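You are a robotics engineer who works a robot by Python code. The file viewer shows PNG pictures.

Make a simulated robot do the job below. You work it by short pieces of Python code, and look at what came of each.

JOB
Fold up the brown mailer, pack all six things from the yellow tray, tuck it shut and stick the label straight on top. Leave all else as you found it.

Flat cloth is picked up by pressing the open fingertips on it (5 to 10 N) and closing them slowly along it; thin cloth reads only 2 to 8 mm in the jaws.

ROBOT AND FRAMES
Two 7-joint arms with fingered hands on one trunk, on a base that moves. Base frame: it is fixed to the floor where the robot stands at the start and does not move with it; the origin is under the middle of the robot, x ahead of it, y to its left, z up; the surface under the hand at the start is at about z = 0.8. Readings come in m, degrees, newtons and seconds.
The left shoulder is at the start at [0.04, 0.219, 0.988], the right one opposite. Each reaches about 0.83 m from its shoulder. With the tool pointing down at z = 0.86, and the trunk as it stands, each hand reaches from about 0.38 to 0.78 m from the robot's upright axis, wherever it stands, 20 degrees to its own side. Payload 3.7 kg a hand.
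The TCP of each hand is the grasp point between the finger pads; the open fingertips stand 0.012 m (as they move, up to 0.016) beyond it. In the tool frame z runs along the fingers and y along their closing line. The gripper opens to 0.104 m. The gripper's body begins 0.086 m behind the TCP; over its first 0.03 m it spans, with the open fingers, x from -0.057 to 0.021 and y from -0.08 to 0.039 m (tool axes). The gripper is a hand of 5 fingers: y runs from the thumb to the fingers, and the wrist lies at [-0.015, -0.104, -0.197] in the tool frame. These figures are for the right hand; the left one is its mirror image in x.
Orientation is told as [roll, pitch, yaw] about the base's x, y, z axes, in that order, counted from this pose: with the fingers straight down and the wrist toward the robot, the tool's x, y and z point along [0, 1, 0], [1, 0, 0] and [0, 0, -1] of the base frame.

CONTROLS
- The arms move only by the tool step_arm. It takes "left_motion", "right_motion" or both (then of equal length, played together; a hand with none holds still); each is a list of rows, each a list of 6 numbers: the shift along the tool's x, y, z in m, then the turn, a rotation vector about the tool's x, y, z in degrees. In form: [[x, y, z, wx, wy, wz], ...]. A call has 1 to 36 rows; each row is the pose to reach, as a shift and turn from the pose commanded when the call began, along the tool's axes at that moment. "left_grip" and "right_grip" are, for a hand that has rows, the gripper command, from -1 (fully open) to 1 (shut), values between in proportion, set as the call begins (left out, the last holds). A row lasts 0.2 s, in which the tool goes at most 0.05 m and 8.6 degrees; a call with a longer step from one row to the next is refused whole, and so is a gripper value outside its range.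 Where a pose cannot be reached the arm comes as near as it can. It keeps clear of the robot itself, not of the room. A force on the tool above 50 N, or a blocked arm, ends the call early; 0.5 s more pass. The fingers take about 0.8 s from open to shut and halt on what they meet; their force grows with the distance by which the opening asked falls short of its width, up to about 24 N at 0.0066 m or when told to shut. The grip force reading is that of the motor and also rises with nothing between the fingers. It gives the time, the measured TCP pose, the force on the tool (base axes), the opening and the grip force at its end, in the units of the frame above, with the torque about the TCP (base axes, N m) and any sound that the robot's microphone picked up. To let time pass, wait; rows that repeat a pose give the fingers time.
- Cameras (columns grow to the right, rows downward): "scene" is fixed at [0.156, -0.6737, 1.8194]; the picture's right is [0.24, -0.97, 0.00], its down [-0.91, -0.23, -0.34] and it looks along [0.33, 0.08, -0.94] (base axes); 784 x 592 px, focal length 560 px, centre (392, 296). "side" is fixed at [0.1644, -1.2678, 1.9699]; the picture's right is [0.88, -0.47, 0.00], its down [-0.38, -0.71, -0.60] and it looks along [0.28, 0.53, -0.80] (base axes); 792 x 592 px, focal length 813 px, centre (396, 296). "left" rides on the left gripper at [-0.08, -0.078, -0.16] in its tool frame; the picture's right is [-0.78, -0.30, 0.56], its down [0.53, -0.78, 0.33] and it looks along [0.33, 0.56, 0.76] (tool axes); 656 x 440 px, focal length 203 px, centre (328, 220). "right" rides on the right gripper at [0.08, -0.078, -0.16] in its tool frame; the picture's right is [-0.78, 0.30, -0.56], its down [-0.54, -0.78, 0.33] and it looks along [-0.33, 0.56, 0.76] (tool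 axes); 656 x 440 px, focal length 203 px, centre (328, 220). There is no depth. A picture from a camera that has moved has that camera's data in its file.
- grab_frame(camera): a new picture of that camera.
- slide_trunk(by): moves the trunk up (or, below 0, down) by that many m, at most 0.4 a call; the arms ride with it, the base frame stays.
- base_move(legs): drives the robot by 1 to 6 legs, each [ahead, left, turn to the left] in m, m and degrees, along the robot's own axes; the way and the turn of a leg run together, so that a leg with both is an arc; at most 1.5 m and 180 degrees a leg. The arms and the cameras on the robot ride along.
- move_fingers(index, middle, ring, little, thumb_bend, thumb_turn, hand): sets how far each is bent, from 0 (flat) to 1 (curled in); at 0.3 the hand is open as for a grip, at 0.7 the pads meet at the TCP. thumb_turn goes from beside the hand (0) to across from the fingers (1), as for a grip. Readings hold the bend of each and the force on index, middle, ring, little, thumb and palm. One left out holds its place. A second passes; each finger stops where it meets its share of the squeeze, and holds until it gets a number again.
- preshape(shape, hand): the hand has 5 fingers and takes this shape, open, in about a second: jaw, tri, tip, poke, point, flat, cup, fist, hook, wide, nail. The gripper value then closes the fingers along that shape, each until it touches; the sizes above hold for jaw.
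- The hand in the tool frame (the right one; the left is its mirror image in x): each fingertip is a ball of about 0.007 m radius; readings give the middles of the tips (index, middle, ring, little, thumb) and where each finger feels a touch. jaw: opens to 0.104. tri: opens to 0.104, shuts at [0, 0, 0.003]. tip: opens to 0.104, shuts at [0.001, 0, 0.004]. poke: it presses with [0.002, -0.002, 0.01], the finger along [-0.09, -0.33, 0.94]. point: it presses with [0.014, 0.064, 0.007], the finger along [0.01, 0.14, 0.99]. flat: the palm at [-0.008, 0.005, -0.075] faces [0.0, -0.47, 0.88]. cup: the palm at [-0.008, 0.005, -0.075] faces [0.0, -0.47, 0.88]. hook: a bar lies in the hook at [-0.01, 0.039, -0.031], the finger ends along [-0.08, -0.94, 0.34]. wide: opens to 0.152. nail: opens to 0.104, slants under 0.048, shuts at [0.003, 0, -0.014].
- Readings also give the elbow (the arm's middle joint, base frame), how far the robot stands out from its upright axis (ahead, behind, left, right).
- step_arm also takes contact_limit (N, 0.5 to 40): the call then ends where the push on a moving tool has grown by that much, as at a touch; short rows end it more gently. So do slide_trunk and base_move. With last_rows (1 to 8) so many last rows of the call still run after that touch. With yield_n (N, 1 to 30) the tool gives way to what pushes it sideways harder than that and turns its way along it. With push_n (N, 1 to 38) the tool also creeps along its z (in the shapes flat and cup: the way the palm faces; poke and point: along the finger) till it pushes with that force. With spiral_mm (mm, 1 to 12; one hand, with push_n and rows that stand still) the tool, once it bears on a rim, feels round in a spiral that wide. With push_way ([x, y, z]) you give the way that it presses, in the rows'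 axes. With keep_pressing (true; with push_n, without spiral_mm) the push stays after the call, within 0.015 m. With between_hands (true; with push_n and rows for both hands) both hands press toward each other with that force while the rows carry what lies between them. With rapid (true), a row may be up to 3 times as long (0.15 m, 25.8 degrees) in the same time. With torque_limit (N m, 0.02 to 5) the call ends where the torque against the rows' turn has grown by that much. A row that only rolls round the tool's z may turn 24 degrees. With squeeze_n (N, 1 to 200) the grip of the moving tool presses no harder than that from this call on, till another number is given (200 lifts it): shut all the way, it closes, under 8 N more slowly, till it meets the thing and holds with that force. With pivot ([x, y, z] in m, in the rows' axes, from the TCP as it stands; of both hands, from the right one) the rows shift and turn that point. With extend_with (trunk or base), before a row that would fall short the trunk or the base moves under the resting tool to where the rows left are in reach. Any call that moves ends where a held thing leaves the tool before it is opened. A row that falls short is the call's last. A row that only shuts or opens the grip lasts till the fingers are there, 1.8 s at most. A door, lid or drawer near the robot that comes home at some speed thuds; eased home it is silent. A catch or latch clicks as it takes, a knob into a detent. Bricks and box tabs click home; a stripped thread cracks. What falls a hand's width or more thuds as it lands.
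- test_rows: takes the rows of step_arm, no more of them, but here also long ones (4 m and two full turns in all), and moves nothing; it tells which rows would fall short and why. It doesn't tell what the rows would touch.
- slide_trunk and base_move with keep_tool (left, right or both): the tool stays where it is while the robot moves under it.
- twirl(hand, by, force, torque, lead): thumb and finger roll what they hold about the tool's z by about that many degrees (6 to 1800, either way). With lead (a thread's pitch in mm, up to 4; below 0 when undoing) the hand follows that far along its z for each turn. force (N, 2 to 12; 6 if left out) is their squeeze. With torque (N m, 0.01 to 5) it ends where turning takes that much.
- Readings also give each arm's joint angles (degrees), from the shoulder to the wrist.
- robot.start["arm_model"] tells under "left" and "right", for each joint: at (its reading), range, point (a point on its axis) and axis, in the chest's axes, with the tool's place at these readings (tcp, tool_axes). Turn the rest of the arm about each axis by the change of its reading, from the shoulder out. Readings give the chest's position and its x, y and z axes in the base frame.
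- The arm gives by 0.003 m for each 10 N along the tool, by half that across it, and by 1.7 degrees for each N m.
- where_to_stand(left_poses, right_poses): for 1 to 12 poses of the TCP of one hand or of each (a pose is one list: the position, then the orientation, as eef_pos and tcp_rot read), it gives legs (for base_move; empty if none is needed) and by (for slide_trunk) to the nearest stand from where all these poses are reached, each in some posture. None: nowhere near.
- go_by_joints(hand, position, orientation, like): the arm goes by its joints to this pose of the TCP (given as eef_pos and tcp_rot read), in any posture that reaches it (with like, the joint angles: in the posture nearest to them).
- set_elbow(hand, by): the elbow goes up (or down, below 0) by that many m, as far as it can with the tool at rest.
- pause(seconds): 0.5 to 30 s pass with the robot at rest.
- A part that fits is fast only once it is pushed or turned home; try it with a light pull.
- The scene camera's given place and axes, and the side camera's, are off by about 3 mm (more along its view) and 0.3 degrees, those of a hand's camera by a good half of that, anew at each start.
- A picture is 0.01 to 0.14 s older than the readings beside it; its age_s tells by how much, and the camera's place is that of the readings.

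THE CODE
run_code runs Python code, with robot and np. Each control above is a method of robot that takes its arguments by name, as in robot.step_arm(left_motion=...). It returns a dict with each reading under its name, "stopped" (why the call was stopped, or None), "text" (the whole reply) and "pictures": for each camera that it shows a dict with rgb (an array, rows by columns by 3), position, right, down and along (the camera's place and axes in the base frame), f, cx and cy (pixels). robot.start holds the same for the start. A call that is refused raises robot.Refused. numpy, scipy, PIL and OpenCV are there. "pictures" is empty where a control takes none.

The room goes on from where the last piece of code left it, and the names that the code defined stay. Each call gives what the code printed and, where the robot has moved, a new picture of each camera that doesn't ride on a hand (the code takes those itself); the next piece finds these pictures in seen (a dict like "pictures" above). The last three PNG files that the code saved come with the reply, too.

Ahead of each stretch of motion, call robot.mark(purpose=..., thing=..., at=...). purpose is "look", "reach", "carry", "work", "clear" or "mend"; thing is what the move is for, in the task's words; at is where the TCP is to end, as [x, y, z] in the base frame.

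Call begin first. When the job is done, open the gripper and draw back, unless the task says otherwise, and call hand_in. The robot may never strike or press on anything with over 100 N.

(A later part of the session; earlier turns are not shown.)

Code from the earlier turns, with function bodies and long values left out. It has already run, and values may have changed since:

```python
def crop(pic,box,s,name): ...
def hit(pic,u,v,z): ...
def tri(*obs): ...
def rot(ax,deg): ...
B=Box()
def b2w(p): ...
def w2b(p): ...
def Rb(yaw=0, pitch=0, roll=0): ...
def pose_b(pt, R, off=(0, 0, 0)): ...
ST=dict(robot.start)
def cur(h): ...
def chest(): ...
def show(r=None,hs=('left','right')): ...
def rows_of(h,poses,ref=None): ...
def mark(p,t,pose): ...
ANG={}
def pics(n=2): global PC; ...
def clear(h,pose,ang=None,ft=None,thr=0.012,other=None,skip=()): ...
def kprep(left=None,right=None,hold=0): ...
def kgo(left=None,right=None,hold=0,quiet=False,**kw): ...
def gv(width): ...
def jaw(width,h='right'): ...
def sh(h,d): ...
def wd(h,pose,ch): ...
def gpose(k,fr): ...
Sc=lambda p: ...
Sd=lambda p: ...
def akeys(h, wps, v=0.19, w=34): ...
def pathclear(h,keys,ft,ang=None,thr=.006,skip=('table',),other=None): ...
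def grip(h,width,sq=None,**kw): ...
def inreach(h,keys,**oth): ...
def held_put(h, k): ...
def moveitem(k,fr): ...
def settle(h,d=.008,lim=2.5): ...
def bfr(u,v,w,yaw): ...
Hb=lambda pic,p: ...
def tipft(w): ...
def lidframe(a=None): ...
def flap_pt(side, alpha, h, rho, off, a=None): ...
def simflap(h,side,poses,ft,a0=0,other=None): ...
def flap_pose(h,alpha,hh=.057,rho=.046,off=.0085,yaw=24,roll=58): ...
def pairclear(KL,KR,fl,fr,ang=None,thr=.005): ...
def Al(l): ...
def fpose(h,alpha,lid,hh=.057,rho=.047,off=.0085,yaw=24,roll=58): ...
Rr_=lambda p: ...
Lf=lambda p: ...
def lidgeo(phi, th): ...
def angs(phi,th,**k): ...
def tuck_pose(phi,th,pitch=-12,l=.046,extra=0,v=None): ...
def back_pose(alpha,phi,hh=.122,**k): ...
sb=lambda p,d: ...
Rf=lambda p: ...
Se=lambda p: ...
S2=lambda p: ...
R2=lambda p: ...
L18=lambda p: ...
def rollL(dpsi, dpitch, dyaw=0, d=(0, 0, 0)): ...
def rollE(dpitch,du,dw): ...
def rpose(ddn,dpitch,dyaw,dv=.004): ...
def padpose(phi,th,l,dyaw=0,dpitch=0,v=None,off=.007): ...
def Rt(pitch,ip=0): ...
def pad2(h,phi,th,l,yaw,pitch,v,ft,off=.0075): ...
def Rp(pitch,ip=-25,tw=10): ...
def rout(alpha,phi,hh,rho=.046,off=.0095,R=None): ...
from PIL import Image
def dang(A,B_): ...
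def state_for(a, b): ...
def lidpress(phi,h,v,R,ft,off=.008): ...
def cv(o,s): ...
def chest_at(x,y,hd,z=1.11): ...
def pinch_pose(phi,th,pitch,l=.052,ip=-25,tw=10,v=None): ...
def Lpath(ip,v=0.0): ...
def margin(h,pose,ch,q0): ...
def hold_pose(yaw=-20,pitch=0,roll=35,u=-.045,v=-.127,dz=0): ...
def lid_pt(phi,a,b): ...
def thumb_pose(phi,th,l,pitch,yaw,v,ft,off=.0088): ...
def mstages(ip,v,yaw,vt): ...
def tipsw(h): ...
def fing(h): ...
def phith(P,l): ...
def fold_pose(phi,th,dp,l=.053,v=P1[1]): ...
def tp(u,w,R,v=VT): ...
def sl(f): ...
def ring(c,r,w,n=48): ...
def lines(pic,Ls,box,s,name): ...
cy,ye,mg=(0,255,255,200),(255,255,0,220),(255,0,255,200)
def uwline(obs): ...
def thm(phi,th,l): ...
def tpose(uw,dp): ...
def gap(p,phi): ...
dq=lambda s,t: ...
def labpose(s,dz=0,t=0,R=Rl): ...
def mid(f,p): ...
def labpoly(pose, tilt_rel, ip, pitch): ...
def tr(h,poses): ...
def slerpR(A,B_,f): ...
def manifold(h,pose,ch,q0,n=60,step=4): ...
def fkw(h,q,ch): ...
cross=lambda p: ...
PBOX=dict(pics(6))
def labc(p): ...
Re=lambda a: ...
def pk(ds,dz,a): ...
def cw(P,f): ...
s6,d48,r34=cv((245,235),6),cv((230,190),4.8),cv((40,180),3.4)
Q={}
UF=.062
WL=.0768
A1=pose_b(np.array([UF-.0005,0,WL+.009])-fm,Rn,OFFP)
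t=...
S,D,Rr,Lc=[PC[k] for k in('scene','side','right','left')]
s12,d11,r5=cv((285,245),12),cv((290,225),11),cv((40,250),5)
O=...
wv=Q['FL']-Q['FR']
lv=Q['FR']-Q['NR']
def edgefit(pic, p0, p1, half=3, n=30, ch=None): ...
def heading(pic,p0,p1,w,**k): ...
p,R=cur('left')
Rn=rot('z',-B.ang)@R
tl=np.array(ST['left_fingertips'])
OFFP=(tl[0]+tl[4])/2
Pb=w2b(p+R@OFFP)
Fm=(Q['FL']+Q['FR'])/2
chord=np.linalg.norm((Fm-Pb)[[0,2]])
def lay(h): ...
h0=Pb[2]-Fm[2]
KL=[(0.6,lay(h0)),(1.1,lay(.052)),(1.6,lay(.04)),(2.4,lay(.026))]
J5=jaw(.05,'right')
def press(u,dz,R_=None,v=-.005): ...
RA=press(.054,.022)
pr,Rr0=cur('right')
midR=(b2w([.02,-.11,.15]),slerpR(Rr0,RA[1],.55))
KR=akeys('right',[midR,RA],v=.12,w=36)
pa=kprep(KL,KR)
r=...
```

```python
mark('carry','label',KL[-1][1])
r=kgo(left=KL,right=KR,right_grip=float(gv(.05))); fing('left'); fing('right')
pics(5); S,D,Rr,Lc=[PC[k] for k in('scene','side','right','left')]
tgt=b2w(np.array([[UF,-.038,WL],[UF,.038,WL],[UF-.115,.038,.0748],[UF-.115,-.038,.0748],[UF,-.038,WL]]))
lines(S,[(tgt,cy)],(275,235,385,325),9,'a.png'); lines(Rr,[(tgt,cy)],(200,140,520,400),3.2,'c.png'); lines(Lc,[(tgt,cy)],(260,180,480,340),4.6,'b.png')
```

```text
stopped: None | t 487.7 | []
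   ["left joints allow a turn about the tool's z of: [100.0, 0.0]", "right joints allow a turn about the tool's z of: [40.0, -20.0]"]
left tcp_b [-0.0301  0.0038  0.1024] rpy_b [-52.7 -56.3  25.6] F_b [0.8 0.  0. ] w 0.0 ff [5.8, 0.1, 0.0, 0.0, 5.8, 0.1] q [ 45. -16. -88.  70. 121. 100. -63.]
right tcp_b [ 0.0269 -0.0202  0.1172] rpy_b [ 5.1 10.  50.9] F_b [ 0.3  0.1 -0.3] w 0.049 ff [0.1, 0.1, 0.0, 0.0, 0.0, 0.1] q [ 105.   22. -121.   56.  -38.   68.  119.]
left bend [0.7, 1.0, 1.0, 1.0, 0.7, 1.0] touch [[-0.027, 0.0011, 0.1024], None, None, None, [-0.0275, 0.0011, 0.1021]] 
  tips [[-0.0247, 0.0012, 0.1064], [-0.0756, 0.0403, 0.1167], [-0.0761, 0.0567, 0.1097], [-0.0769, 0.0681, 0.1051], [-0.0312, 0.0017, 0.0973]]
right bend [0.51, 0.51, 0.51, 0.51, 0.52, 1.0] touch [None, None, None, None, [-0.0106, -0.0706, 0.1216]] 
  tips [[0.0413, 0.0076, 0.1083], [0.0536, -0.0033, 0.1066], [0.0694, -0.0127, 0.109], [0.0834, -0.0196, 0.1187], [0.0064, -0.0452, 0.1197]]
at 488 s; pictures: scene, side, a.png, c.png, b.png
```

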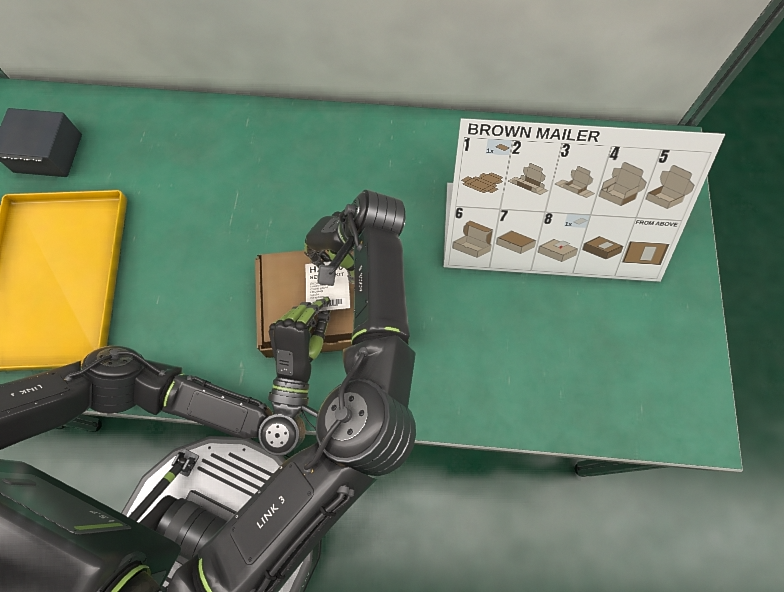

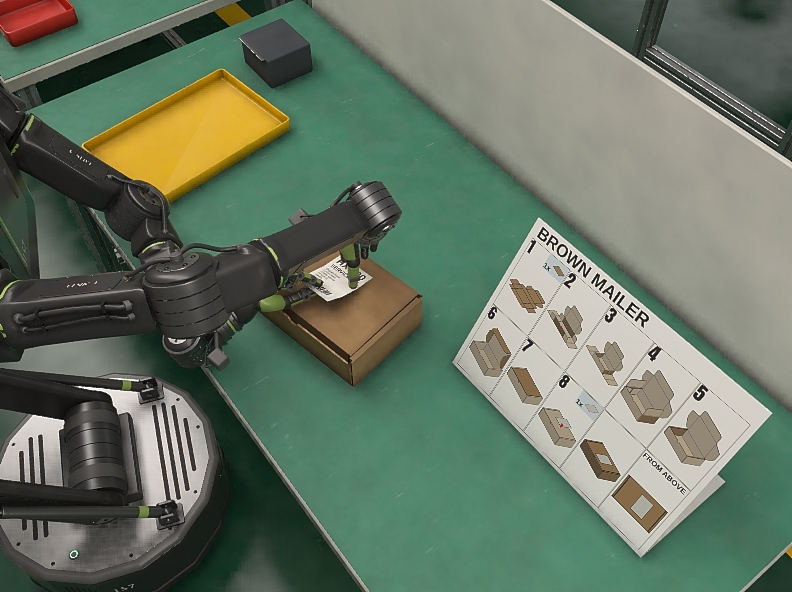

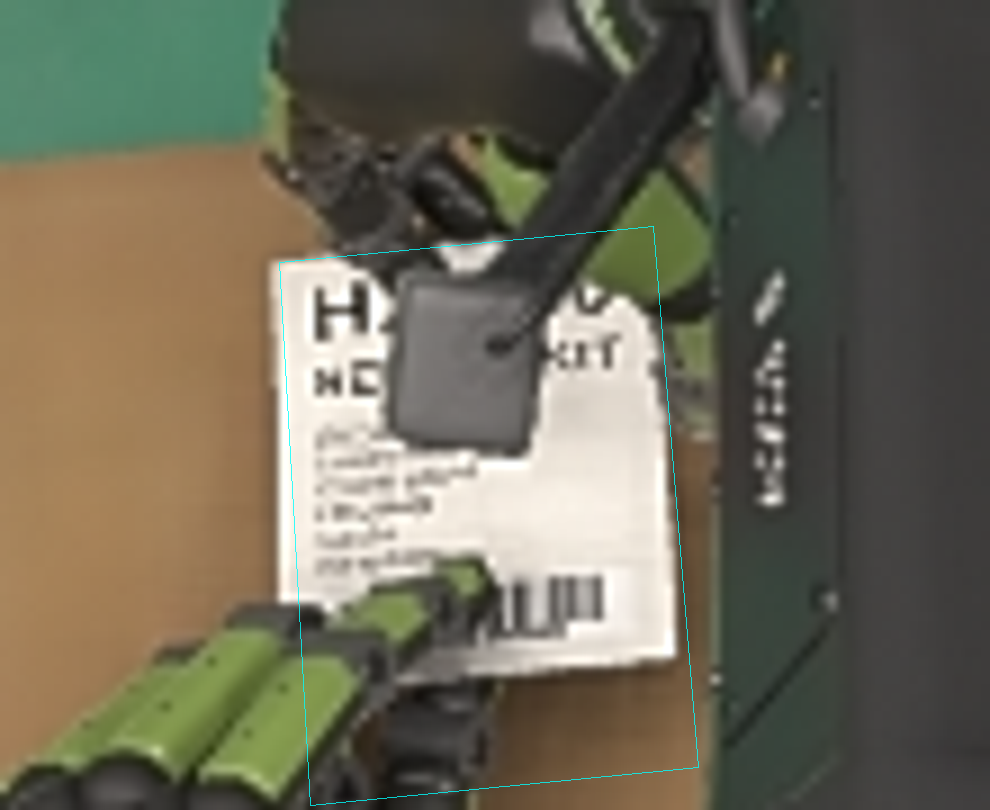

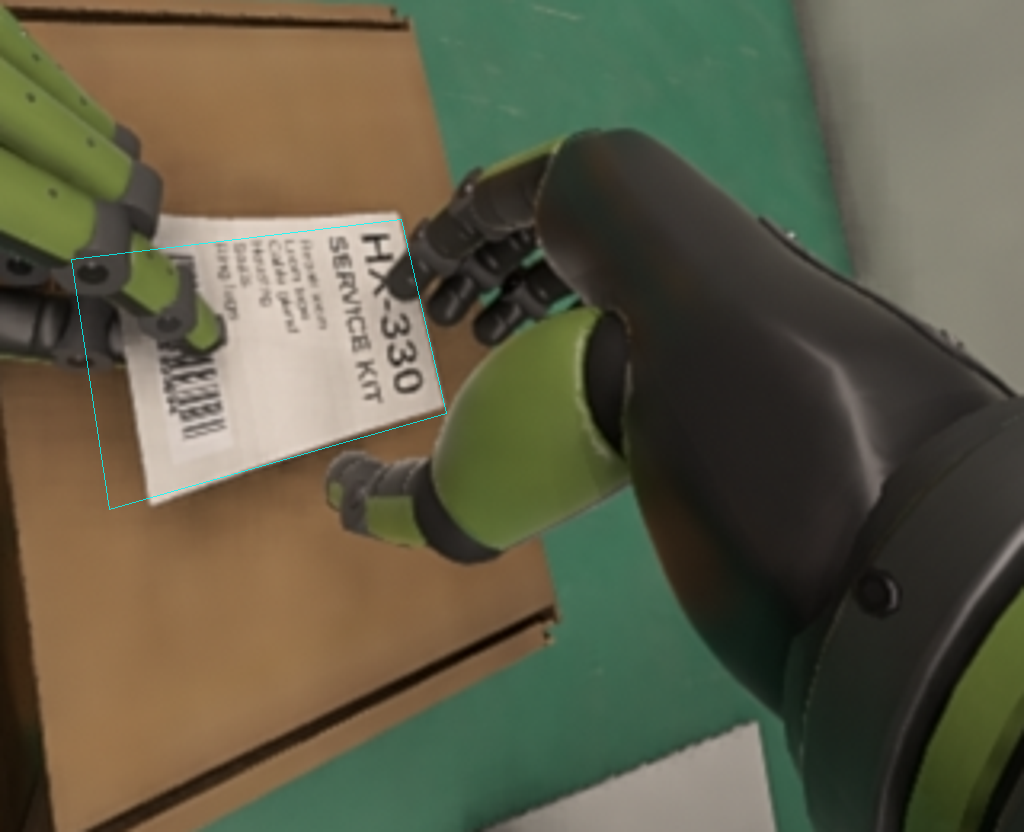

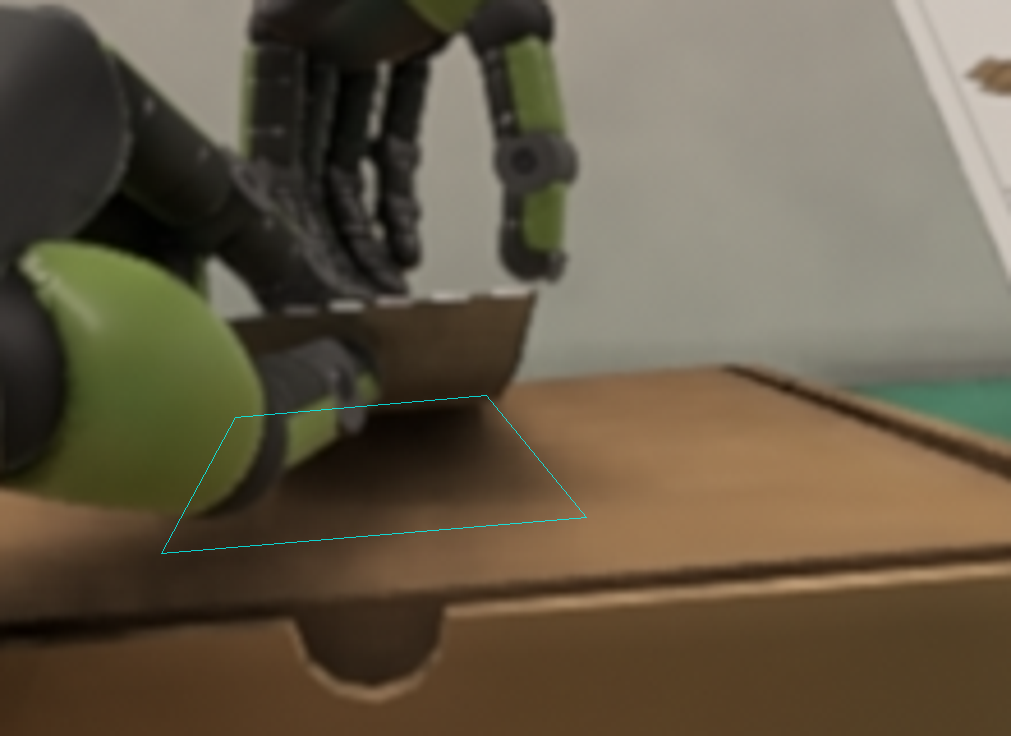

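```python
Pd=sh('right',(-.001,0,-.027))
mark('work','label',Pd)
r=kgo(right=[(0.8,sh('right',(-.001,0,-.018))),(1.6,Pd)],contact_limit=4); fing('right'); show(None,('left',))
pics(3); S,D,Rr,Lc=[PC[k] for k in('scene','side','right','left')]
lines(Rr,[(tgt,cy)],(200,140,520,400),3.2,'c.png'); lines(Lc,[(tgt,cy)],(260,180,480,340),4.6,'b.png')
```

```text
stopped: stopped in row 8 (right hand): the force on the tool changed by as much as was asked; the commanded pose now lies on the row's line, as far along as the tool got | t 490.0 | []
   ["right joints allow a turn about the tool's z of: [40.0, -20.0]", "stopped in row 8 (right hand): the force on the tool changed by as much as was asked; the commanded pose now lies on the row's line, as far along as the tool got"]
right tcp_b [ 0.0258 -0.0204  0.0935] rpy_b [ 4.9  9.8 50.9] F_b [-0.   0.8  2.7] w 0.0492 ff [0.0, 2.5, 0.1, 0.1, 0.2, 0.1] q [ 103.   23. -121.   57.  -38.   65.  119.]
right bend [0.51, 0.52, 0.51, 0.51, 0.52, 1.0] touch [None, [0.0541, -0.0084, 0.0748], None, None, None] 
  tips [[0.0401, 0.0074, 0.0847], [0.0525, -0.004, 0.0833], [0.0683, -0.0129, 0.0855], [0.0823, -0.0198, 0.0953], [0.0052, -0.0454, 0.0958]]
left tcp_b [-0.0297  0.0039  0.1023] rpy_b [-52.7 -56.3  25.6] F_b [ 1.1 -0.2 -0.5] w 0.0 ff [5.8, 0.1, 0.0, 0.0, 5.7, 0.0] q [ 45. -16. -88.  69. 121. 100. -63.]
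at 490 s; pictures: scene, side, c.png, b.png
```

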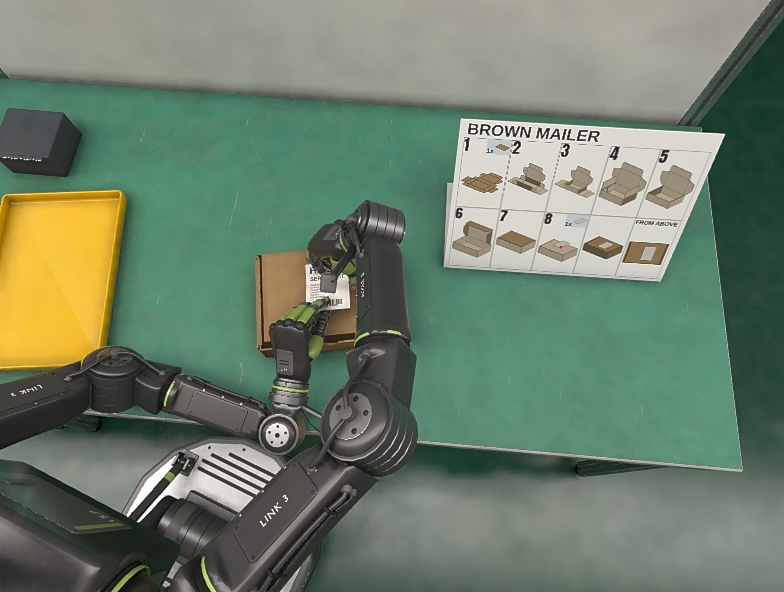

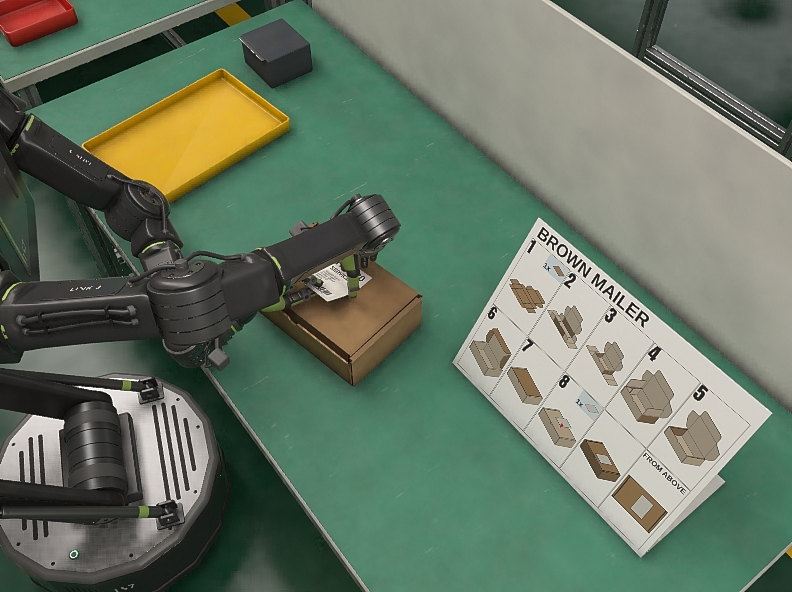

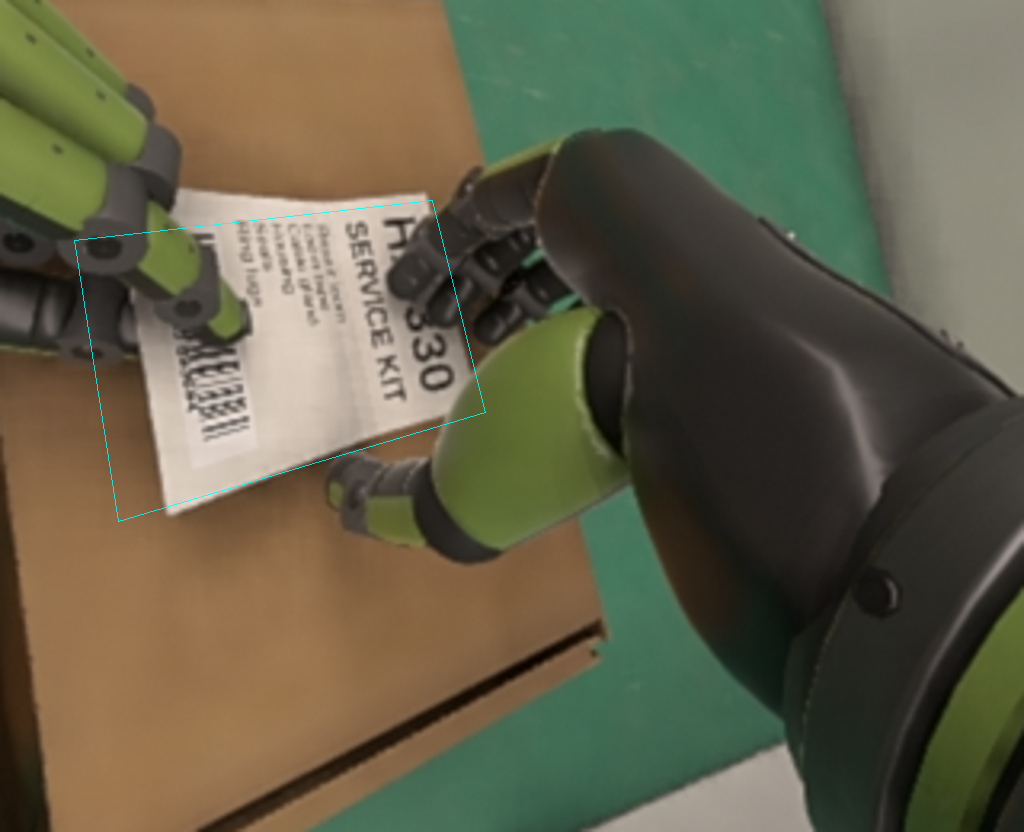

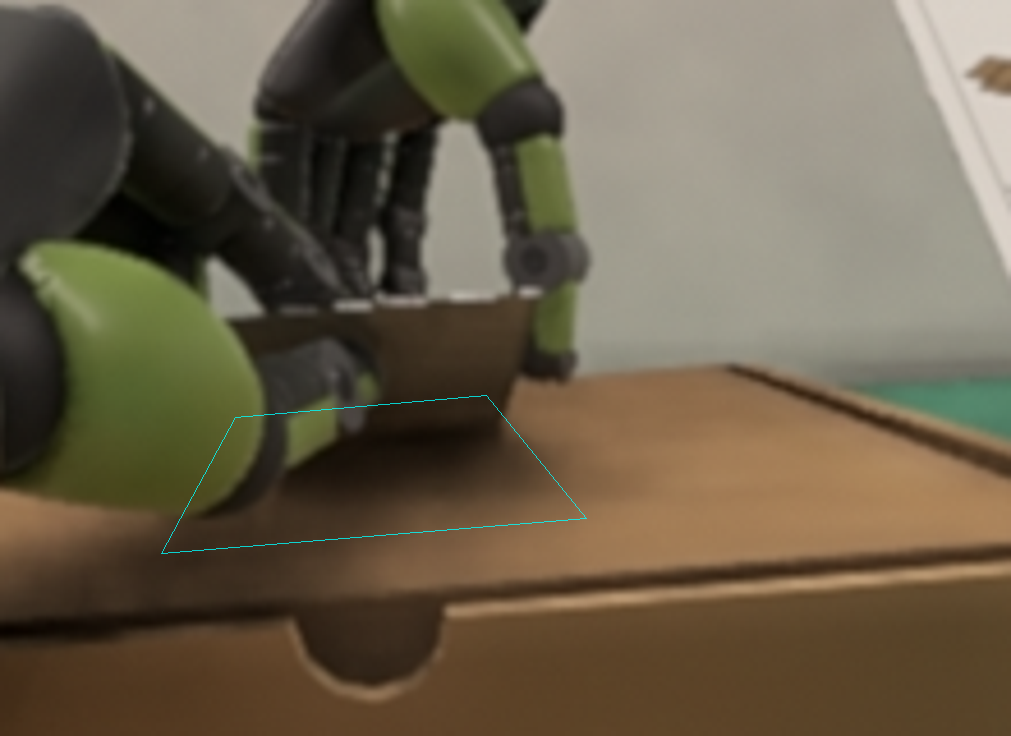

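```python
p,R=cur('left'); Rn=rot('z',-B.ang)@R; Pb=w2b(p+R@OFFP)
LE=pose_b([-.085,.13,.15],rot('z',-18)@rot('y',6)@Rn,OFFP)
KL=[(0.5,pose_b(Pb+[0,0,.002],Rn,OFFP)),(1.3,pose_b([-.064,.016,.107],rot('z',-4)@Rn,OFFP)),(1.9,pose_b([-.082,.055,.122],rot('z',-10)@Rn,OFFP)),(2.7,LE)]
KR=[(0.4,sh('right',(0,0,-.0012)))]
pairclear(KL,KR,tipft(.018),np.array(ST['right_fingertips']),thr=.009)
pa=kprep(KL,KR); r=robot.test_rows(**{h+'_motion':rows_of(h,pa[h]) for h in pa}); assert 'every row is in reach' in r['text'],r['text']
mark('clear','label',LE)
r=kgo(left=KL,right=KR,left_grip=float(gv(.018))); fing('right')
pics(3); S,D,Rr,Lc=[PC[k] for k in('scene','side','right','left')]
lines(Rr,[(tgt,cy)],(180,140,500,400),3.2,'c.png'); lines(Lc,[(tgt,cy)],(300,180,600,400),3.4,'b.png'); lines(S,[(tgt,cy)],(275,235,385,325),9,'a.png')
```

```text
0 L lid:{'thumb': 6, 'thumbtip': 6} tuck:{'thumb': 6} | R lid:{'middletip': -1, 'indextip': 1, 'ringtip': 1}
1 L lid:{'thumb': 7, 'thumbtip': 7} tuck:{'thumb': 7} | R lid:{'middletip': -1, 'indextip': 0, 'ringtip': 1}
2 L lid:{'thumb': 7, 'thumbtip': 8} tuck:{'thumb': 8} | R lid:{'middletip': -1, 'indextip': 0, 'ringtip': 1}
3 L front:{'thumb': 7} lid:{'thumb': 8, 'thumbtip': 9} | R lid:{'middletip': -1, 'indextip': 0, 'ringtip': 1}
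4 L front:{'thumb': 7} | R lid:{'middletip': -1, 'indextip': 0, 'ringtip': 1}
5 L front:{'thumb': 8} | R lid:{'middletip': -1, 'indextip': 0, 'ringtip': 1}
6 L  | R lid:{'middletip': -1, 'indextip': 0, 'ringtip': 1}
7 L  | R lid:{'middletip': -1, 'indextip': 0, 'ringtip': 1}
8 L  | R lid:{'middletip': -1, 'indextip': 0, 'ringtip': 1}
9 L  | R lid:{'middletip': -1, 'indextip': 0, 'ringtip': 1}
10 L  | R lid:{'middletip': -1, 'indextip': 0, 'ringtip': 1}
11 L  | R lid:{'middletip': -1, 'indextip': 0, 'ringtip': 1}
12 L  | R lid:{'middletip': -1, 'indextip': 0, 'ringtip': 1}
13 L  | R lid:{'middletip': -1, 'indextip': 0, 'ringtip': 1}
stopped: None | t 493.7 | []
   ["left joints allow a turn about the tool's z of: [190.0, -40.0]", "right joints allow a turn about the tool's z of: [40.0, -20.0]", 'the left forearm leant on something, up to 17 N']
left tcp_b [-0.0879  0.1336  0.1526] rpy_b [-48.5 -51.    4.1] F_b [-1.   0.8 -0.2] w 0.0215 ff [0.0, 0.1, 0.0, 0.0, 0.3, 0.1] q [ 37.  10. -88. 124. 120.  97. -83.]
right tcp_b [ 0.026  -0.0209  0.0931] rpy_b [ 4.8  9.5 50.8] F_b [1.3 0.3 4.4] w 0.0498 ff [0.0, 4.3, 0.0, 0.1, 0.0, 0.0] q [ 103.   23. -121.   56.  -38.   65.  118.]
right bend [0.51, 0.5, 0.51, 0.51, 0.52, 1.0] touch [None, [0.0547, -0.0074, 0.0753], None, None, None] 
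  tips [[0.0405, 0.0069, 0.0844], [0.0546, -0.0031, 0.0825], [0.0685, -0.0134, 0.0853], [0.0825, -0.0204, 0.0952], [0.0054, -0.0459, 0.0953]]
at 494 s; pictures: scene, side, c.png, b.png, a.png
```

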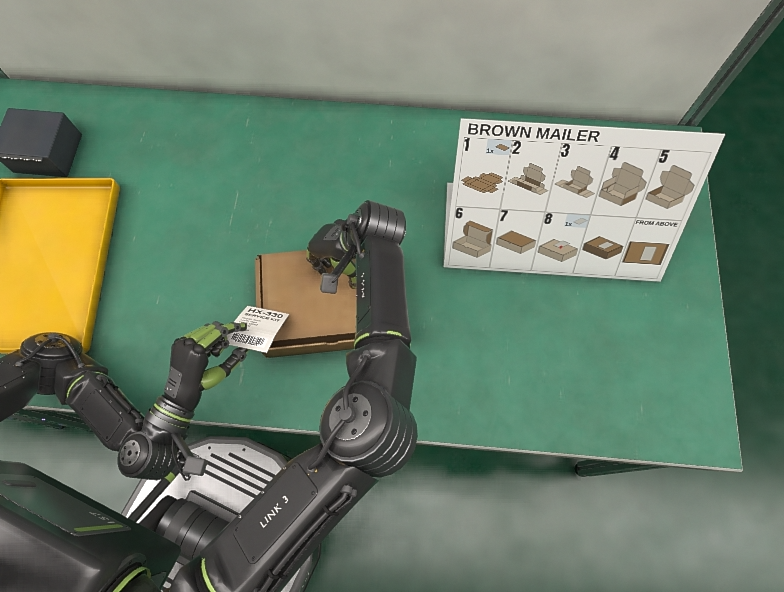

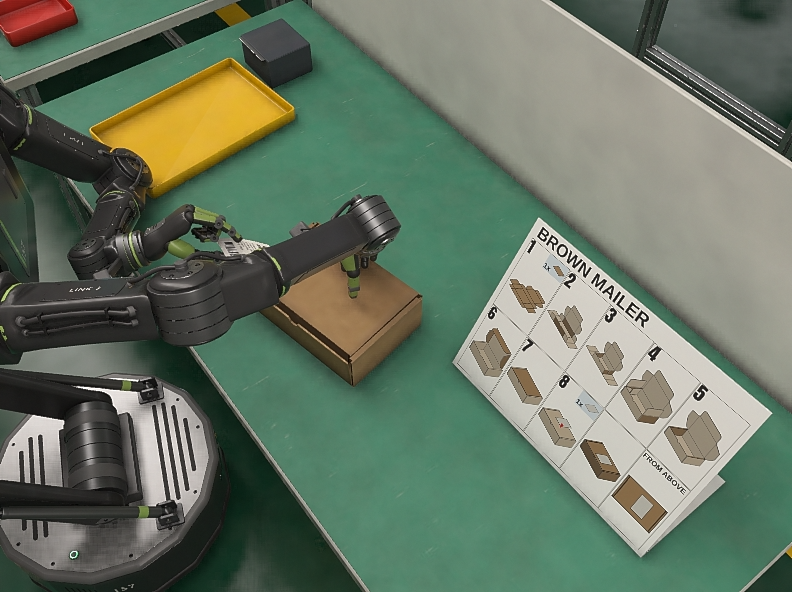

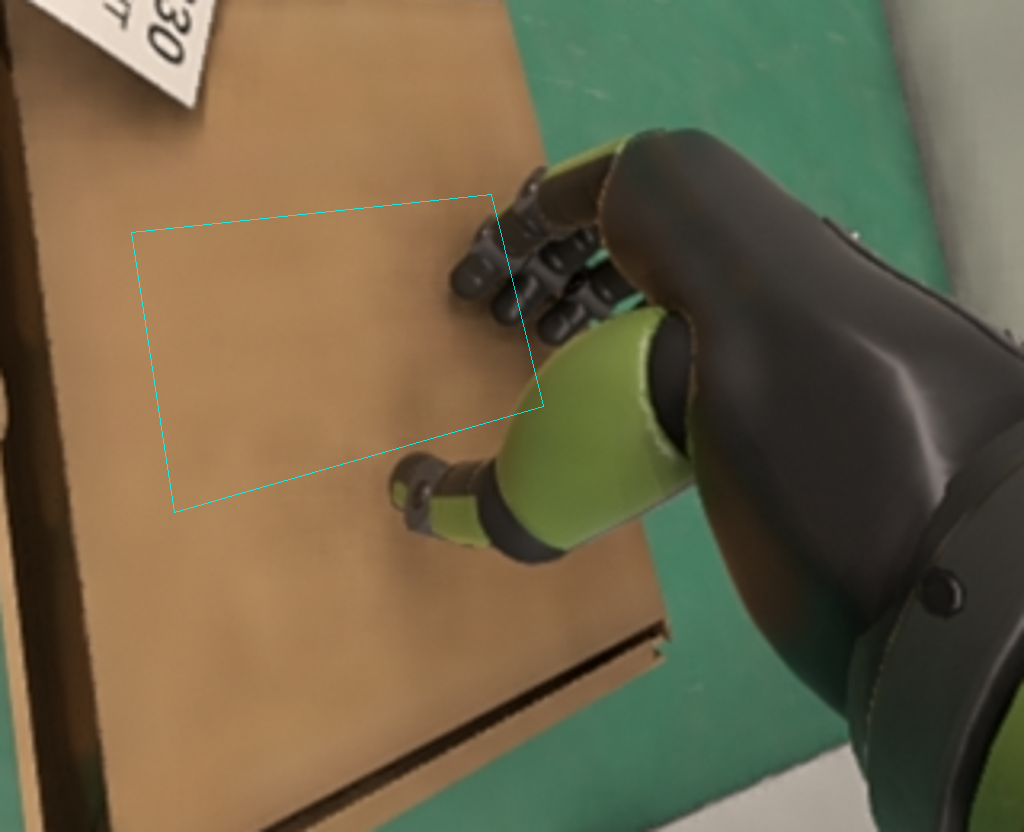

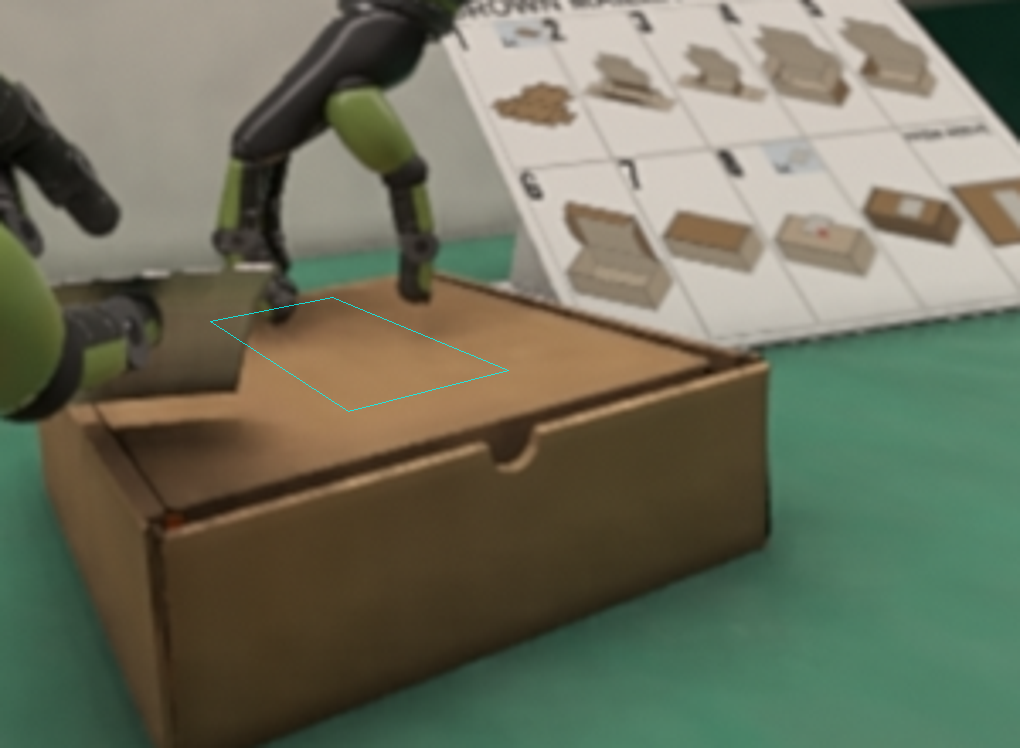

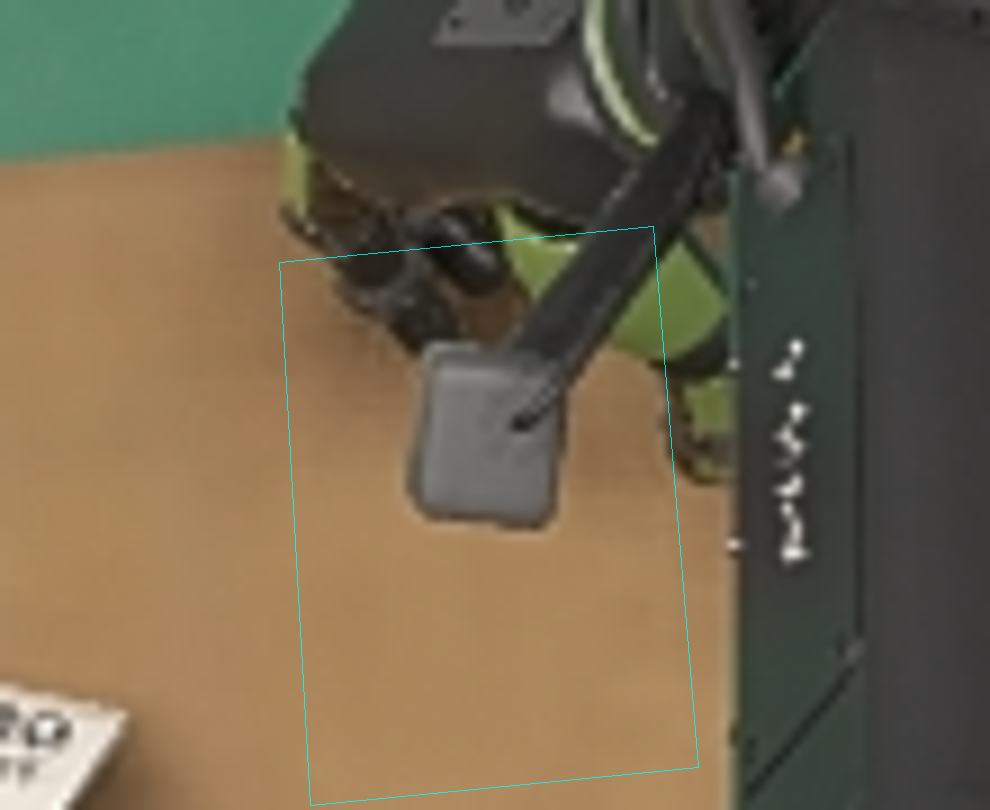

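```python
print(r['text'])
pics(5); S,D,Rr,Lc=[PC[k] for k in('scene','side','right','left')]
a=Image.fromarray(PBOX['side']['rgb']).crop((50,0,330,290)).resize((700,725),Image.LANCZOS); b=Image.fromarray(D['rgb']).crop((50,0,330,290)).resize((700,725),Image.LANCZOS)
W=Image.new('RGB',(1400,725)); W.paste(a,(0,0)); W.paste(b,(700,0)); W.save('a.png')
a=Image.fromarray(PBOX['scene']['rgb']).crop((0,90,200,420)).resize((600,990),Image.LANCZOS); b=Image.fromarray(S['rgb']).crop((0,90,200,420)).resize((600,990),Image.LANCZOS)
W=Image.new('RGB',(1200,990)); W.paste(a,(0,0)); W.paste(b,(600,0)); W.save('b.png')
crop(Lc,(270,200,420,340),7,'c.png')
```

```text
time_s: 493.7
left_eef_pos: [0.3337, -0.3807, 0.9551]
left_tcp_rot: [-48.5, -51.0, 24.3]
left_ft_force: [-1.2, 0.4, -0.2]
left_ft_torque: [0.01, 0.0, 0.0]
left_width: 0.0215
left_gripper_force: 0.2
left_shape: tip
left_bend: [0.63, 0.93, 0.95, 0.96, 0.62, 1.0]
left_finger forces: [0.0, 0.1, 0.0, 0.0, 0.3, 0.1]
left_fingertips: [[-0.001, 0.0159, 0.0046], [0.0095, -0.004, -0.0476], [0.0255, -0.007, -0.0547], [0.0377, -0.0075, -0.0619], [0.0003, -0.0173, 0.0019]]
left_touch: [-, -, -, -, [-0.0019, -0.0098, 0.0023]]
left_joint angles: [37.4, 9.8, -87.5, 123.6, 119.6, 97.4, -83.0]
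left_elbow: [0.2275, -0.0372, 0.8647]
right_eef_pos: [0.494, -0.4863, 0.8956]
right_tcp_rot: [4.8, 9.5, 71.0]
right_ft_force: [1.1, 0.7, 4.4]
right_ft_torque: [0.09, -0.09, 0.0]
right_width: 0.0498
right_gripper_force: 0.1
right_shape: jaw
right_bend: [0.51, 0.5, 0.51, 0.51, 0.52, 1.0]
right_finger forces: [0.0, 4.3, 0.0, 0.1, 0.0, 0.0]
right_fingertips: [[0.0061, 0.0317, 0.004], [-0.0113, 0.0332, 0.0043], [-0.0283, 0.0335, -0.0001], [-0.0426, 0.0353, -0.0116], [-0.0001, -0.0323, 0.0032]]
right_touch: [-, [-0.0147, 0.0312, 0.0116], -, -, -]
right_joint angles: [102.6, 22.6, -121.0, 55.9, -38.0, 65.0, 118.2]
right_elbow: [0.2202, -0.6253, 1.168]
left joints allow a turn about the tool's z of: [190.0, -40.0]
right joints allow a turn about the tool's z of: [40.0, -20.0]
the left forearm leant on something, up to 17 N
trunk travel left (down, up): [-0.352, 0.119]
robot x, y, heading: [-0.053, -0.2452, -10.4]
stands out: [0.652, 0.373, 0.315, 0.405]
chest position: [-0.0489, -0.2482, 1.1138]
chest axes: [[0.9837, -0.1795, -0.0009], [0.1795, 0.9837, 0.0024], [0.0005, -0.0026, 1.0]]
at 494 s; pictures: a.png, b.png, c.png
```

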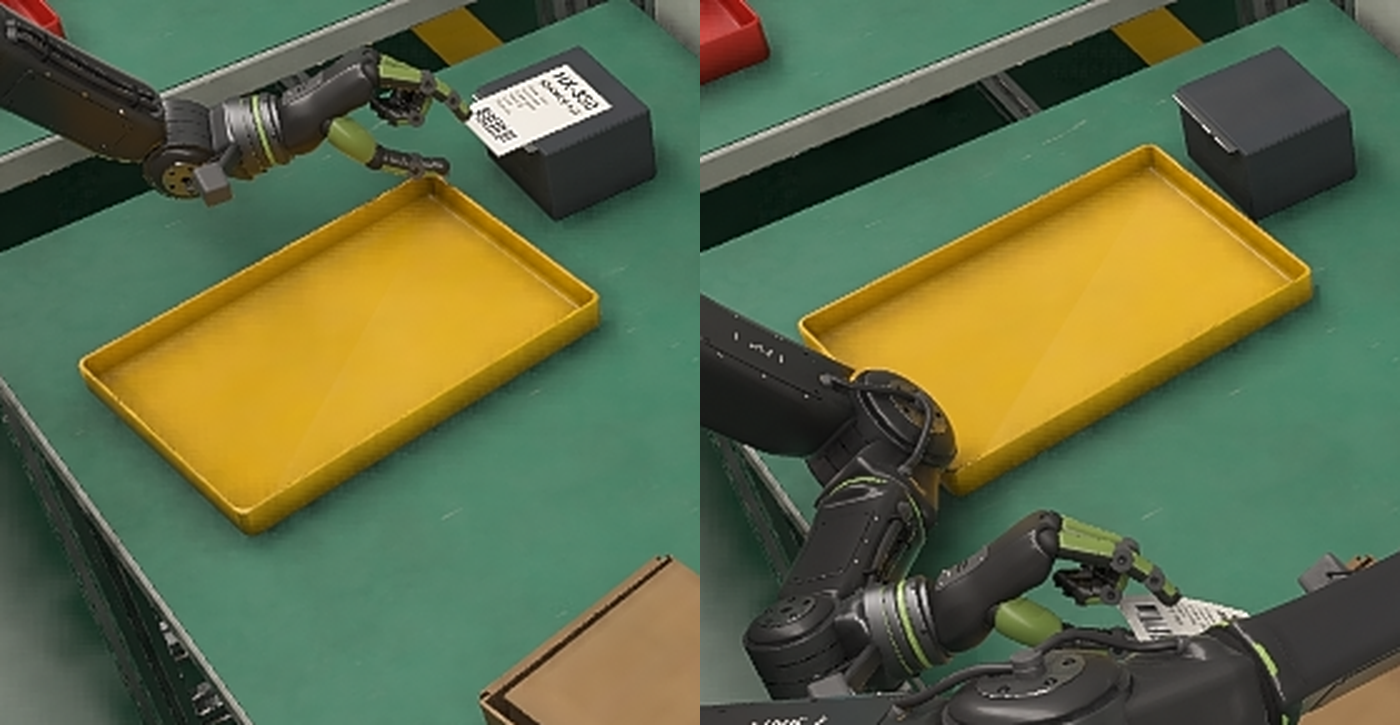

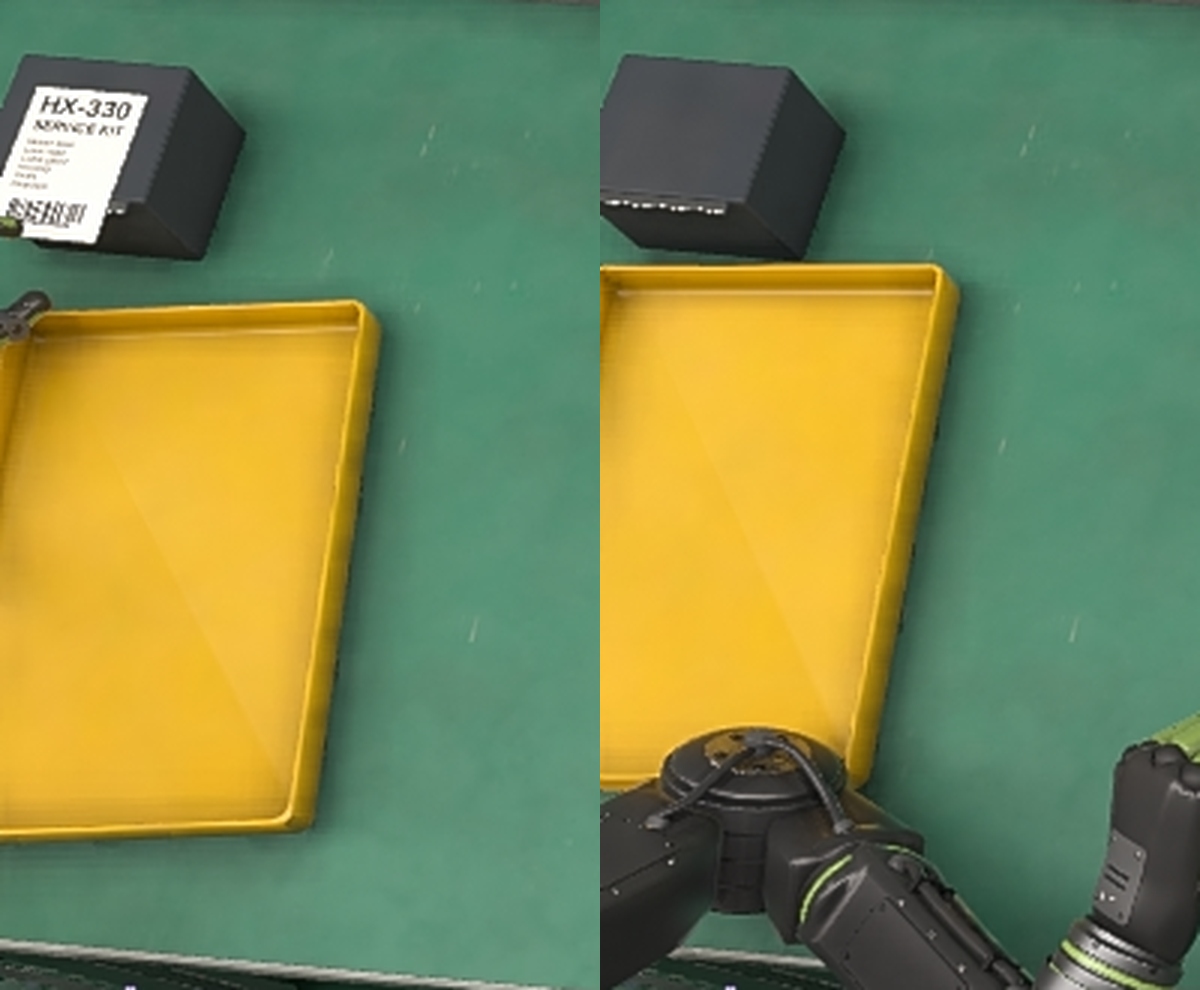

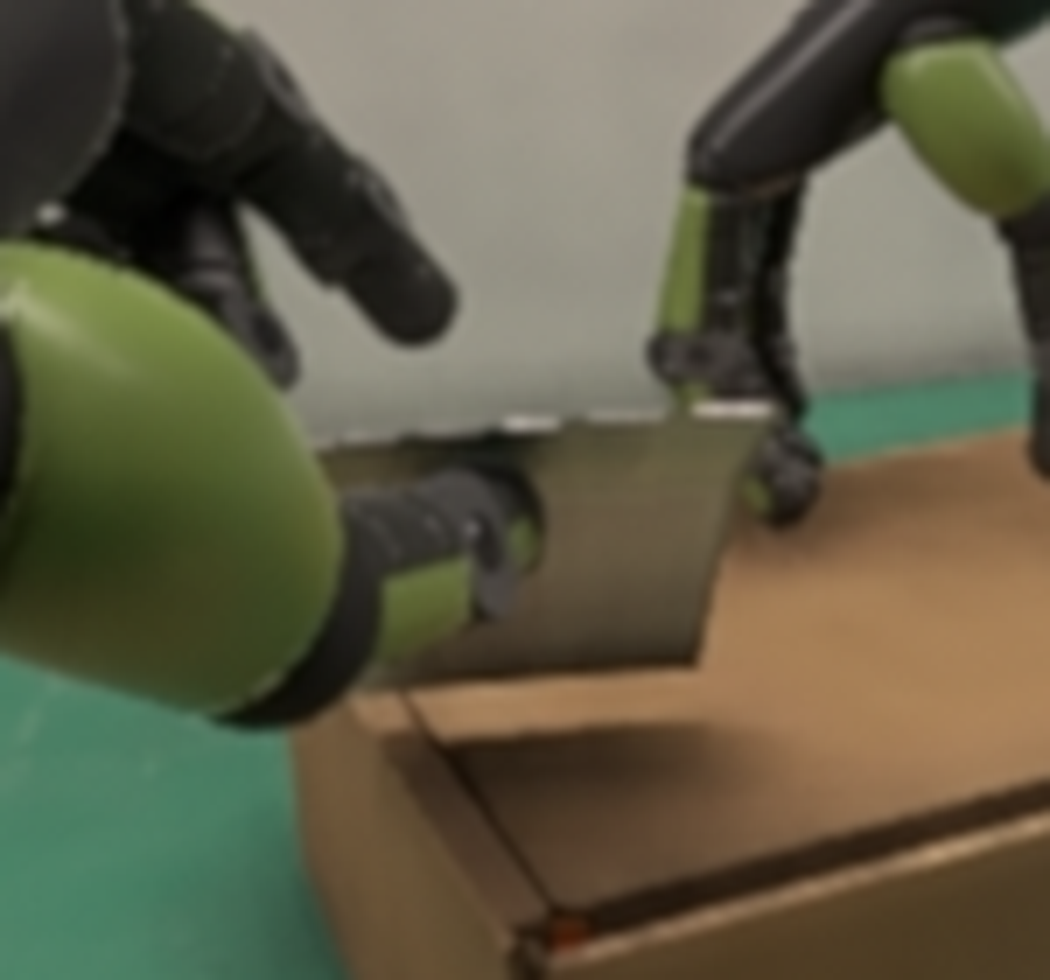

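```python
d25=cv((50,0),2.5); s3=cv((0,90),3)
for nm,a,b in[('far right',(597,296),(608,270)),('far left',(432,177),(448,147)),('near left',(82,365),(100,322))]:
    A,B_=hit(D,*d25(*a),.833),hit(D,*d25(*b),.833); print(nm,np.round(A,3),np.round(B_,3),np.round(B_-A,3),round(np.linalg.norm(B_-A),3))
A,B_=hit(S,*s3(360,301),.833),hit(S,*s3(340,265),.833); print('far right, scene',np.round(B_-A,3))
ch=chest(); q=np.array(ST['left_joint angles'])
print('now'); 
for qq,el in manifold('left',cur('left'),ch,q,n=14)[::2]: print(np.round(qq),np.round(el,3))
print('lay pose'); LY=pose_b([-.028,0,.1025],Rn,OFFP)
for qq,el in manifold('left',LY,ch,[45,-16,-88,70,121,100,-63],n=14)[::2]: print(np.round(qq),np.round(el,3))
```

```text
far right [0.585 0.004 0.833] [0.606 0.03  0.833] [0.021 0.026 0.   ] 0.034
far left [0.518 0.216 0.833] [0.546 0.249 0.833] [0.028 0.033 0.   ] 0.043
near left [0.182 0.12  0.833] [0.208 0.165 0.833] [0.027 0.044 0.   ] 0.052
far right, scene [0.022 0.024 0.   ]
now
[ -10.   -9.  -53.  123.   99.   46. -101.] [-0.022 -0.092  0.806]
[ -4.  -4. -57. 123. 101.  54. -99.] [ 0.014 -0.075  0.799]
[  3.  -0. -62. 123. 104.  62. -97.] [ 0.052 -0.061  0.798]
[ 10.   3. -67. 123. 107.  70. -95.] [ 0.092 -0.05   0.803]
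[ 17.   6. -72. 123. 110.  78. -92.] [ 0.132 -0.042  0.813]
[ 25.   8. -78. 123. 113.  86. -89.] [ 0.171 -0.038  0.83 ]
[ 33.   9. -84. 123. 117.  94. -85.] [ 0.208 -0.039  0.851]
[ 37.   9. -88. 123. 120.  97. -83.] [ 0.225 -0.04   0.864]
[ 45.   9. -94. 123. 124. 105. -78.] [ 0.256 -0.046  0.891]
[  53.    8. -100.  123.  130.  111.  -73.] [ 0.282 -0.056  0.922]
[  55.    8. -102.  123.  131.  113.  -72.] [ 0.288 -0.059  0.93 ]
[  55.    8. -102.  123.  131.  113.  -72.] [ 0.288 -0.059  0.93 ]
[  55.    8. -102.  123.  131.  113.  -72.] [ 0.288 -0.059  0.93 ]
[  55.    8. -102.  123.  131.  113.  -72.] [ 0.288 -0.059  0.93 ]
lay pose
[ 26. -21. -63.  68.  92.  80. -69.] [ 0.139 -0.19   0.858]
[ 26. -21. -63.  68.  92.  80. -69.] [ 0.139 -0.19   0.858]
[ 26. -21. -63.  68.  92.  80. -69.] [ 0.139 -0.19   0.858]
[ 27. -21. -64.  68.  93.  81. -69.] [ 0.143 -0.189  0.859]
[ 32. -19. -71.  68. 101.  87. -68.] [ 0.168 -0.184  0.868]
[ 37. -17. -78.  68. 109.  92. -66.] [ 0.191 -0.181  0.881]
[ 43. -16. -84.  68. 117.  97. -64.] [ 0.211 -0.181  0.896]
[ 45. -16. -87.  68. 121. 100. -63.] [ 0.22  -0.182  0.905]
[ 50. -16. -94.  68. 129. 104. -60.] [ 0.236 -0.185  0.923]
[  55.  -17. -100.   68.  137.  108.  -56.] [ 0.249 -0.19   0.942]
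[  60.  -18. -105.   68.  145.  111.  -52.] [ 0.258 -0.196  0.961]
[  64.  -19. -110.   68.  153.  113.  -48.] [ 0.265 -0.203  0.979]
[  64.  -19. -110.   68.  153.  113.  -48.] [ 0.265 -0.203  0.979]
[  64.  -19. -110.   68.  153.  113.  -48.] [ 0.265 -0.203  0.979]
at 494 s; pictures: none, as the robot has not moved
```

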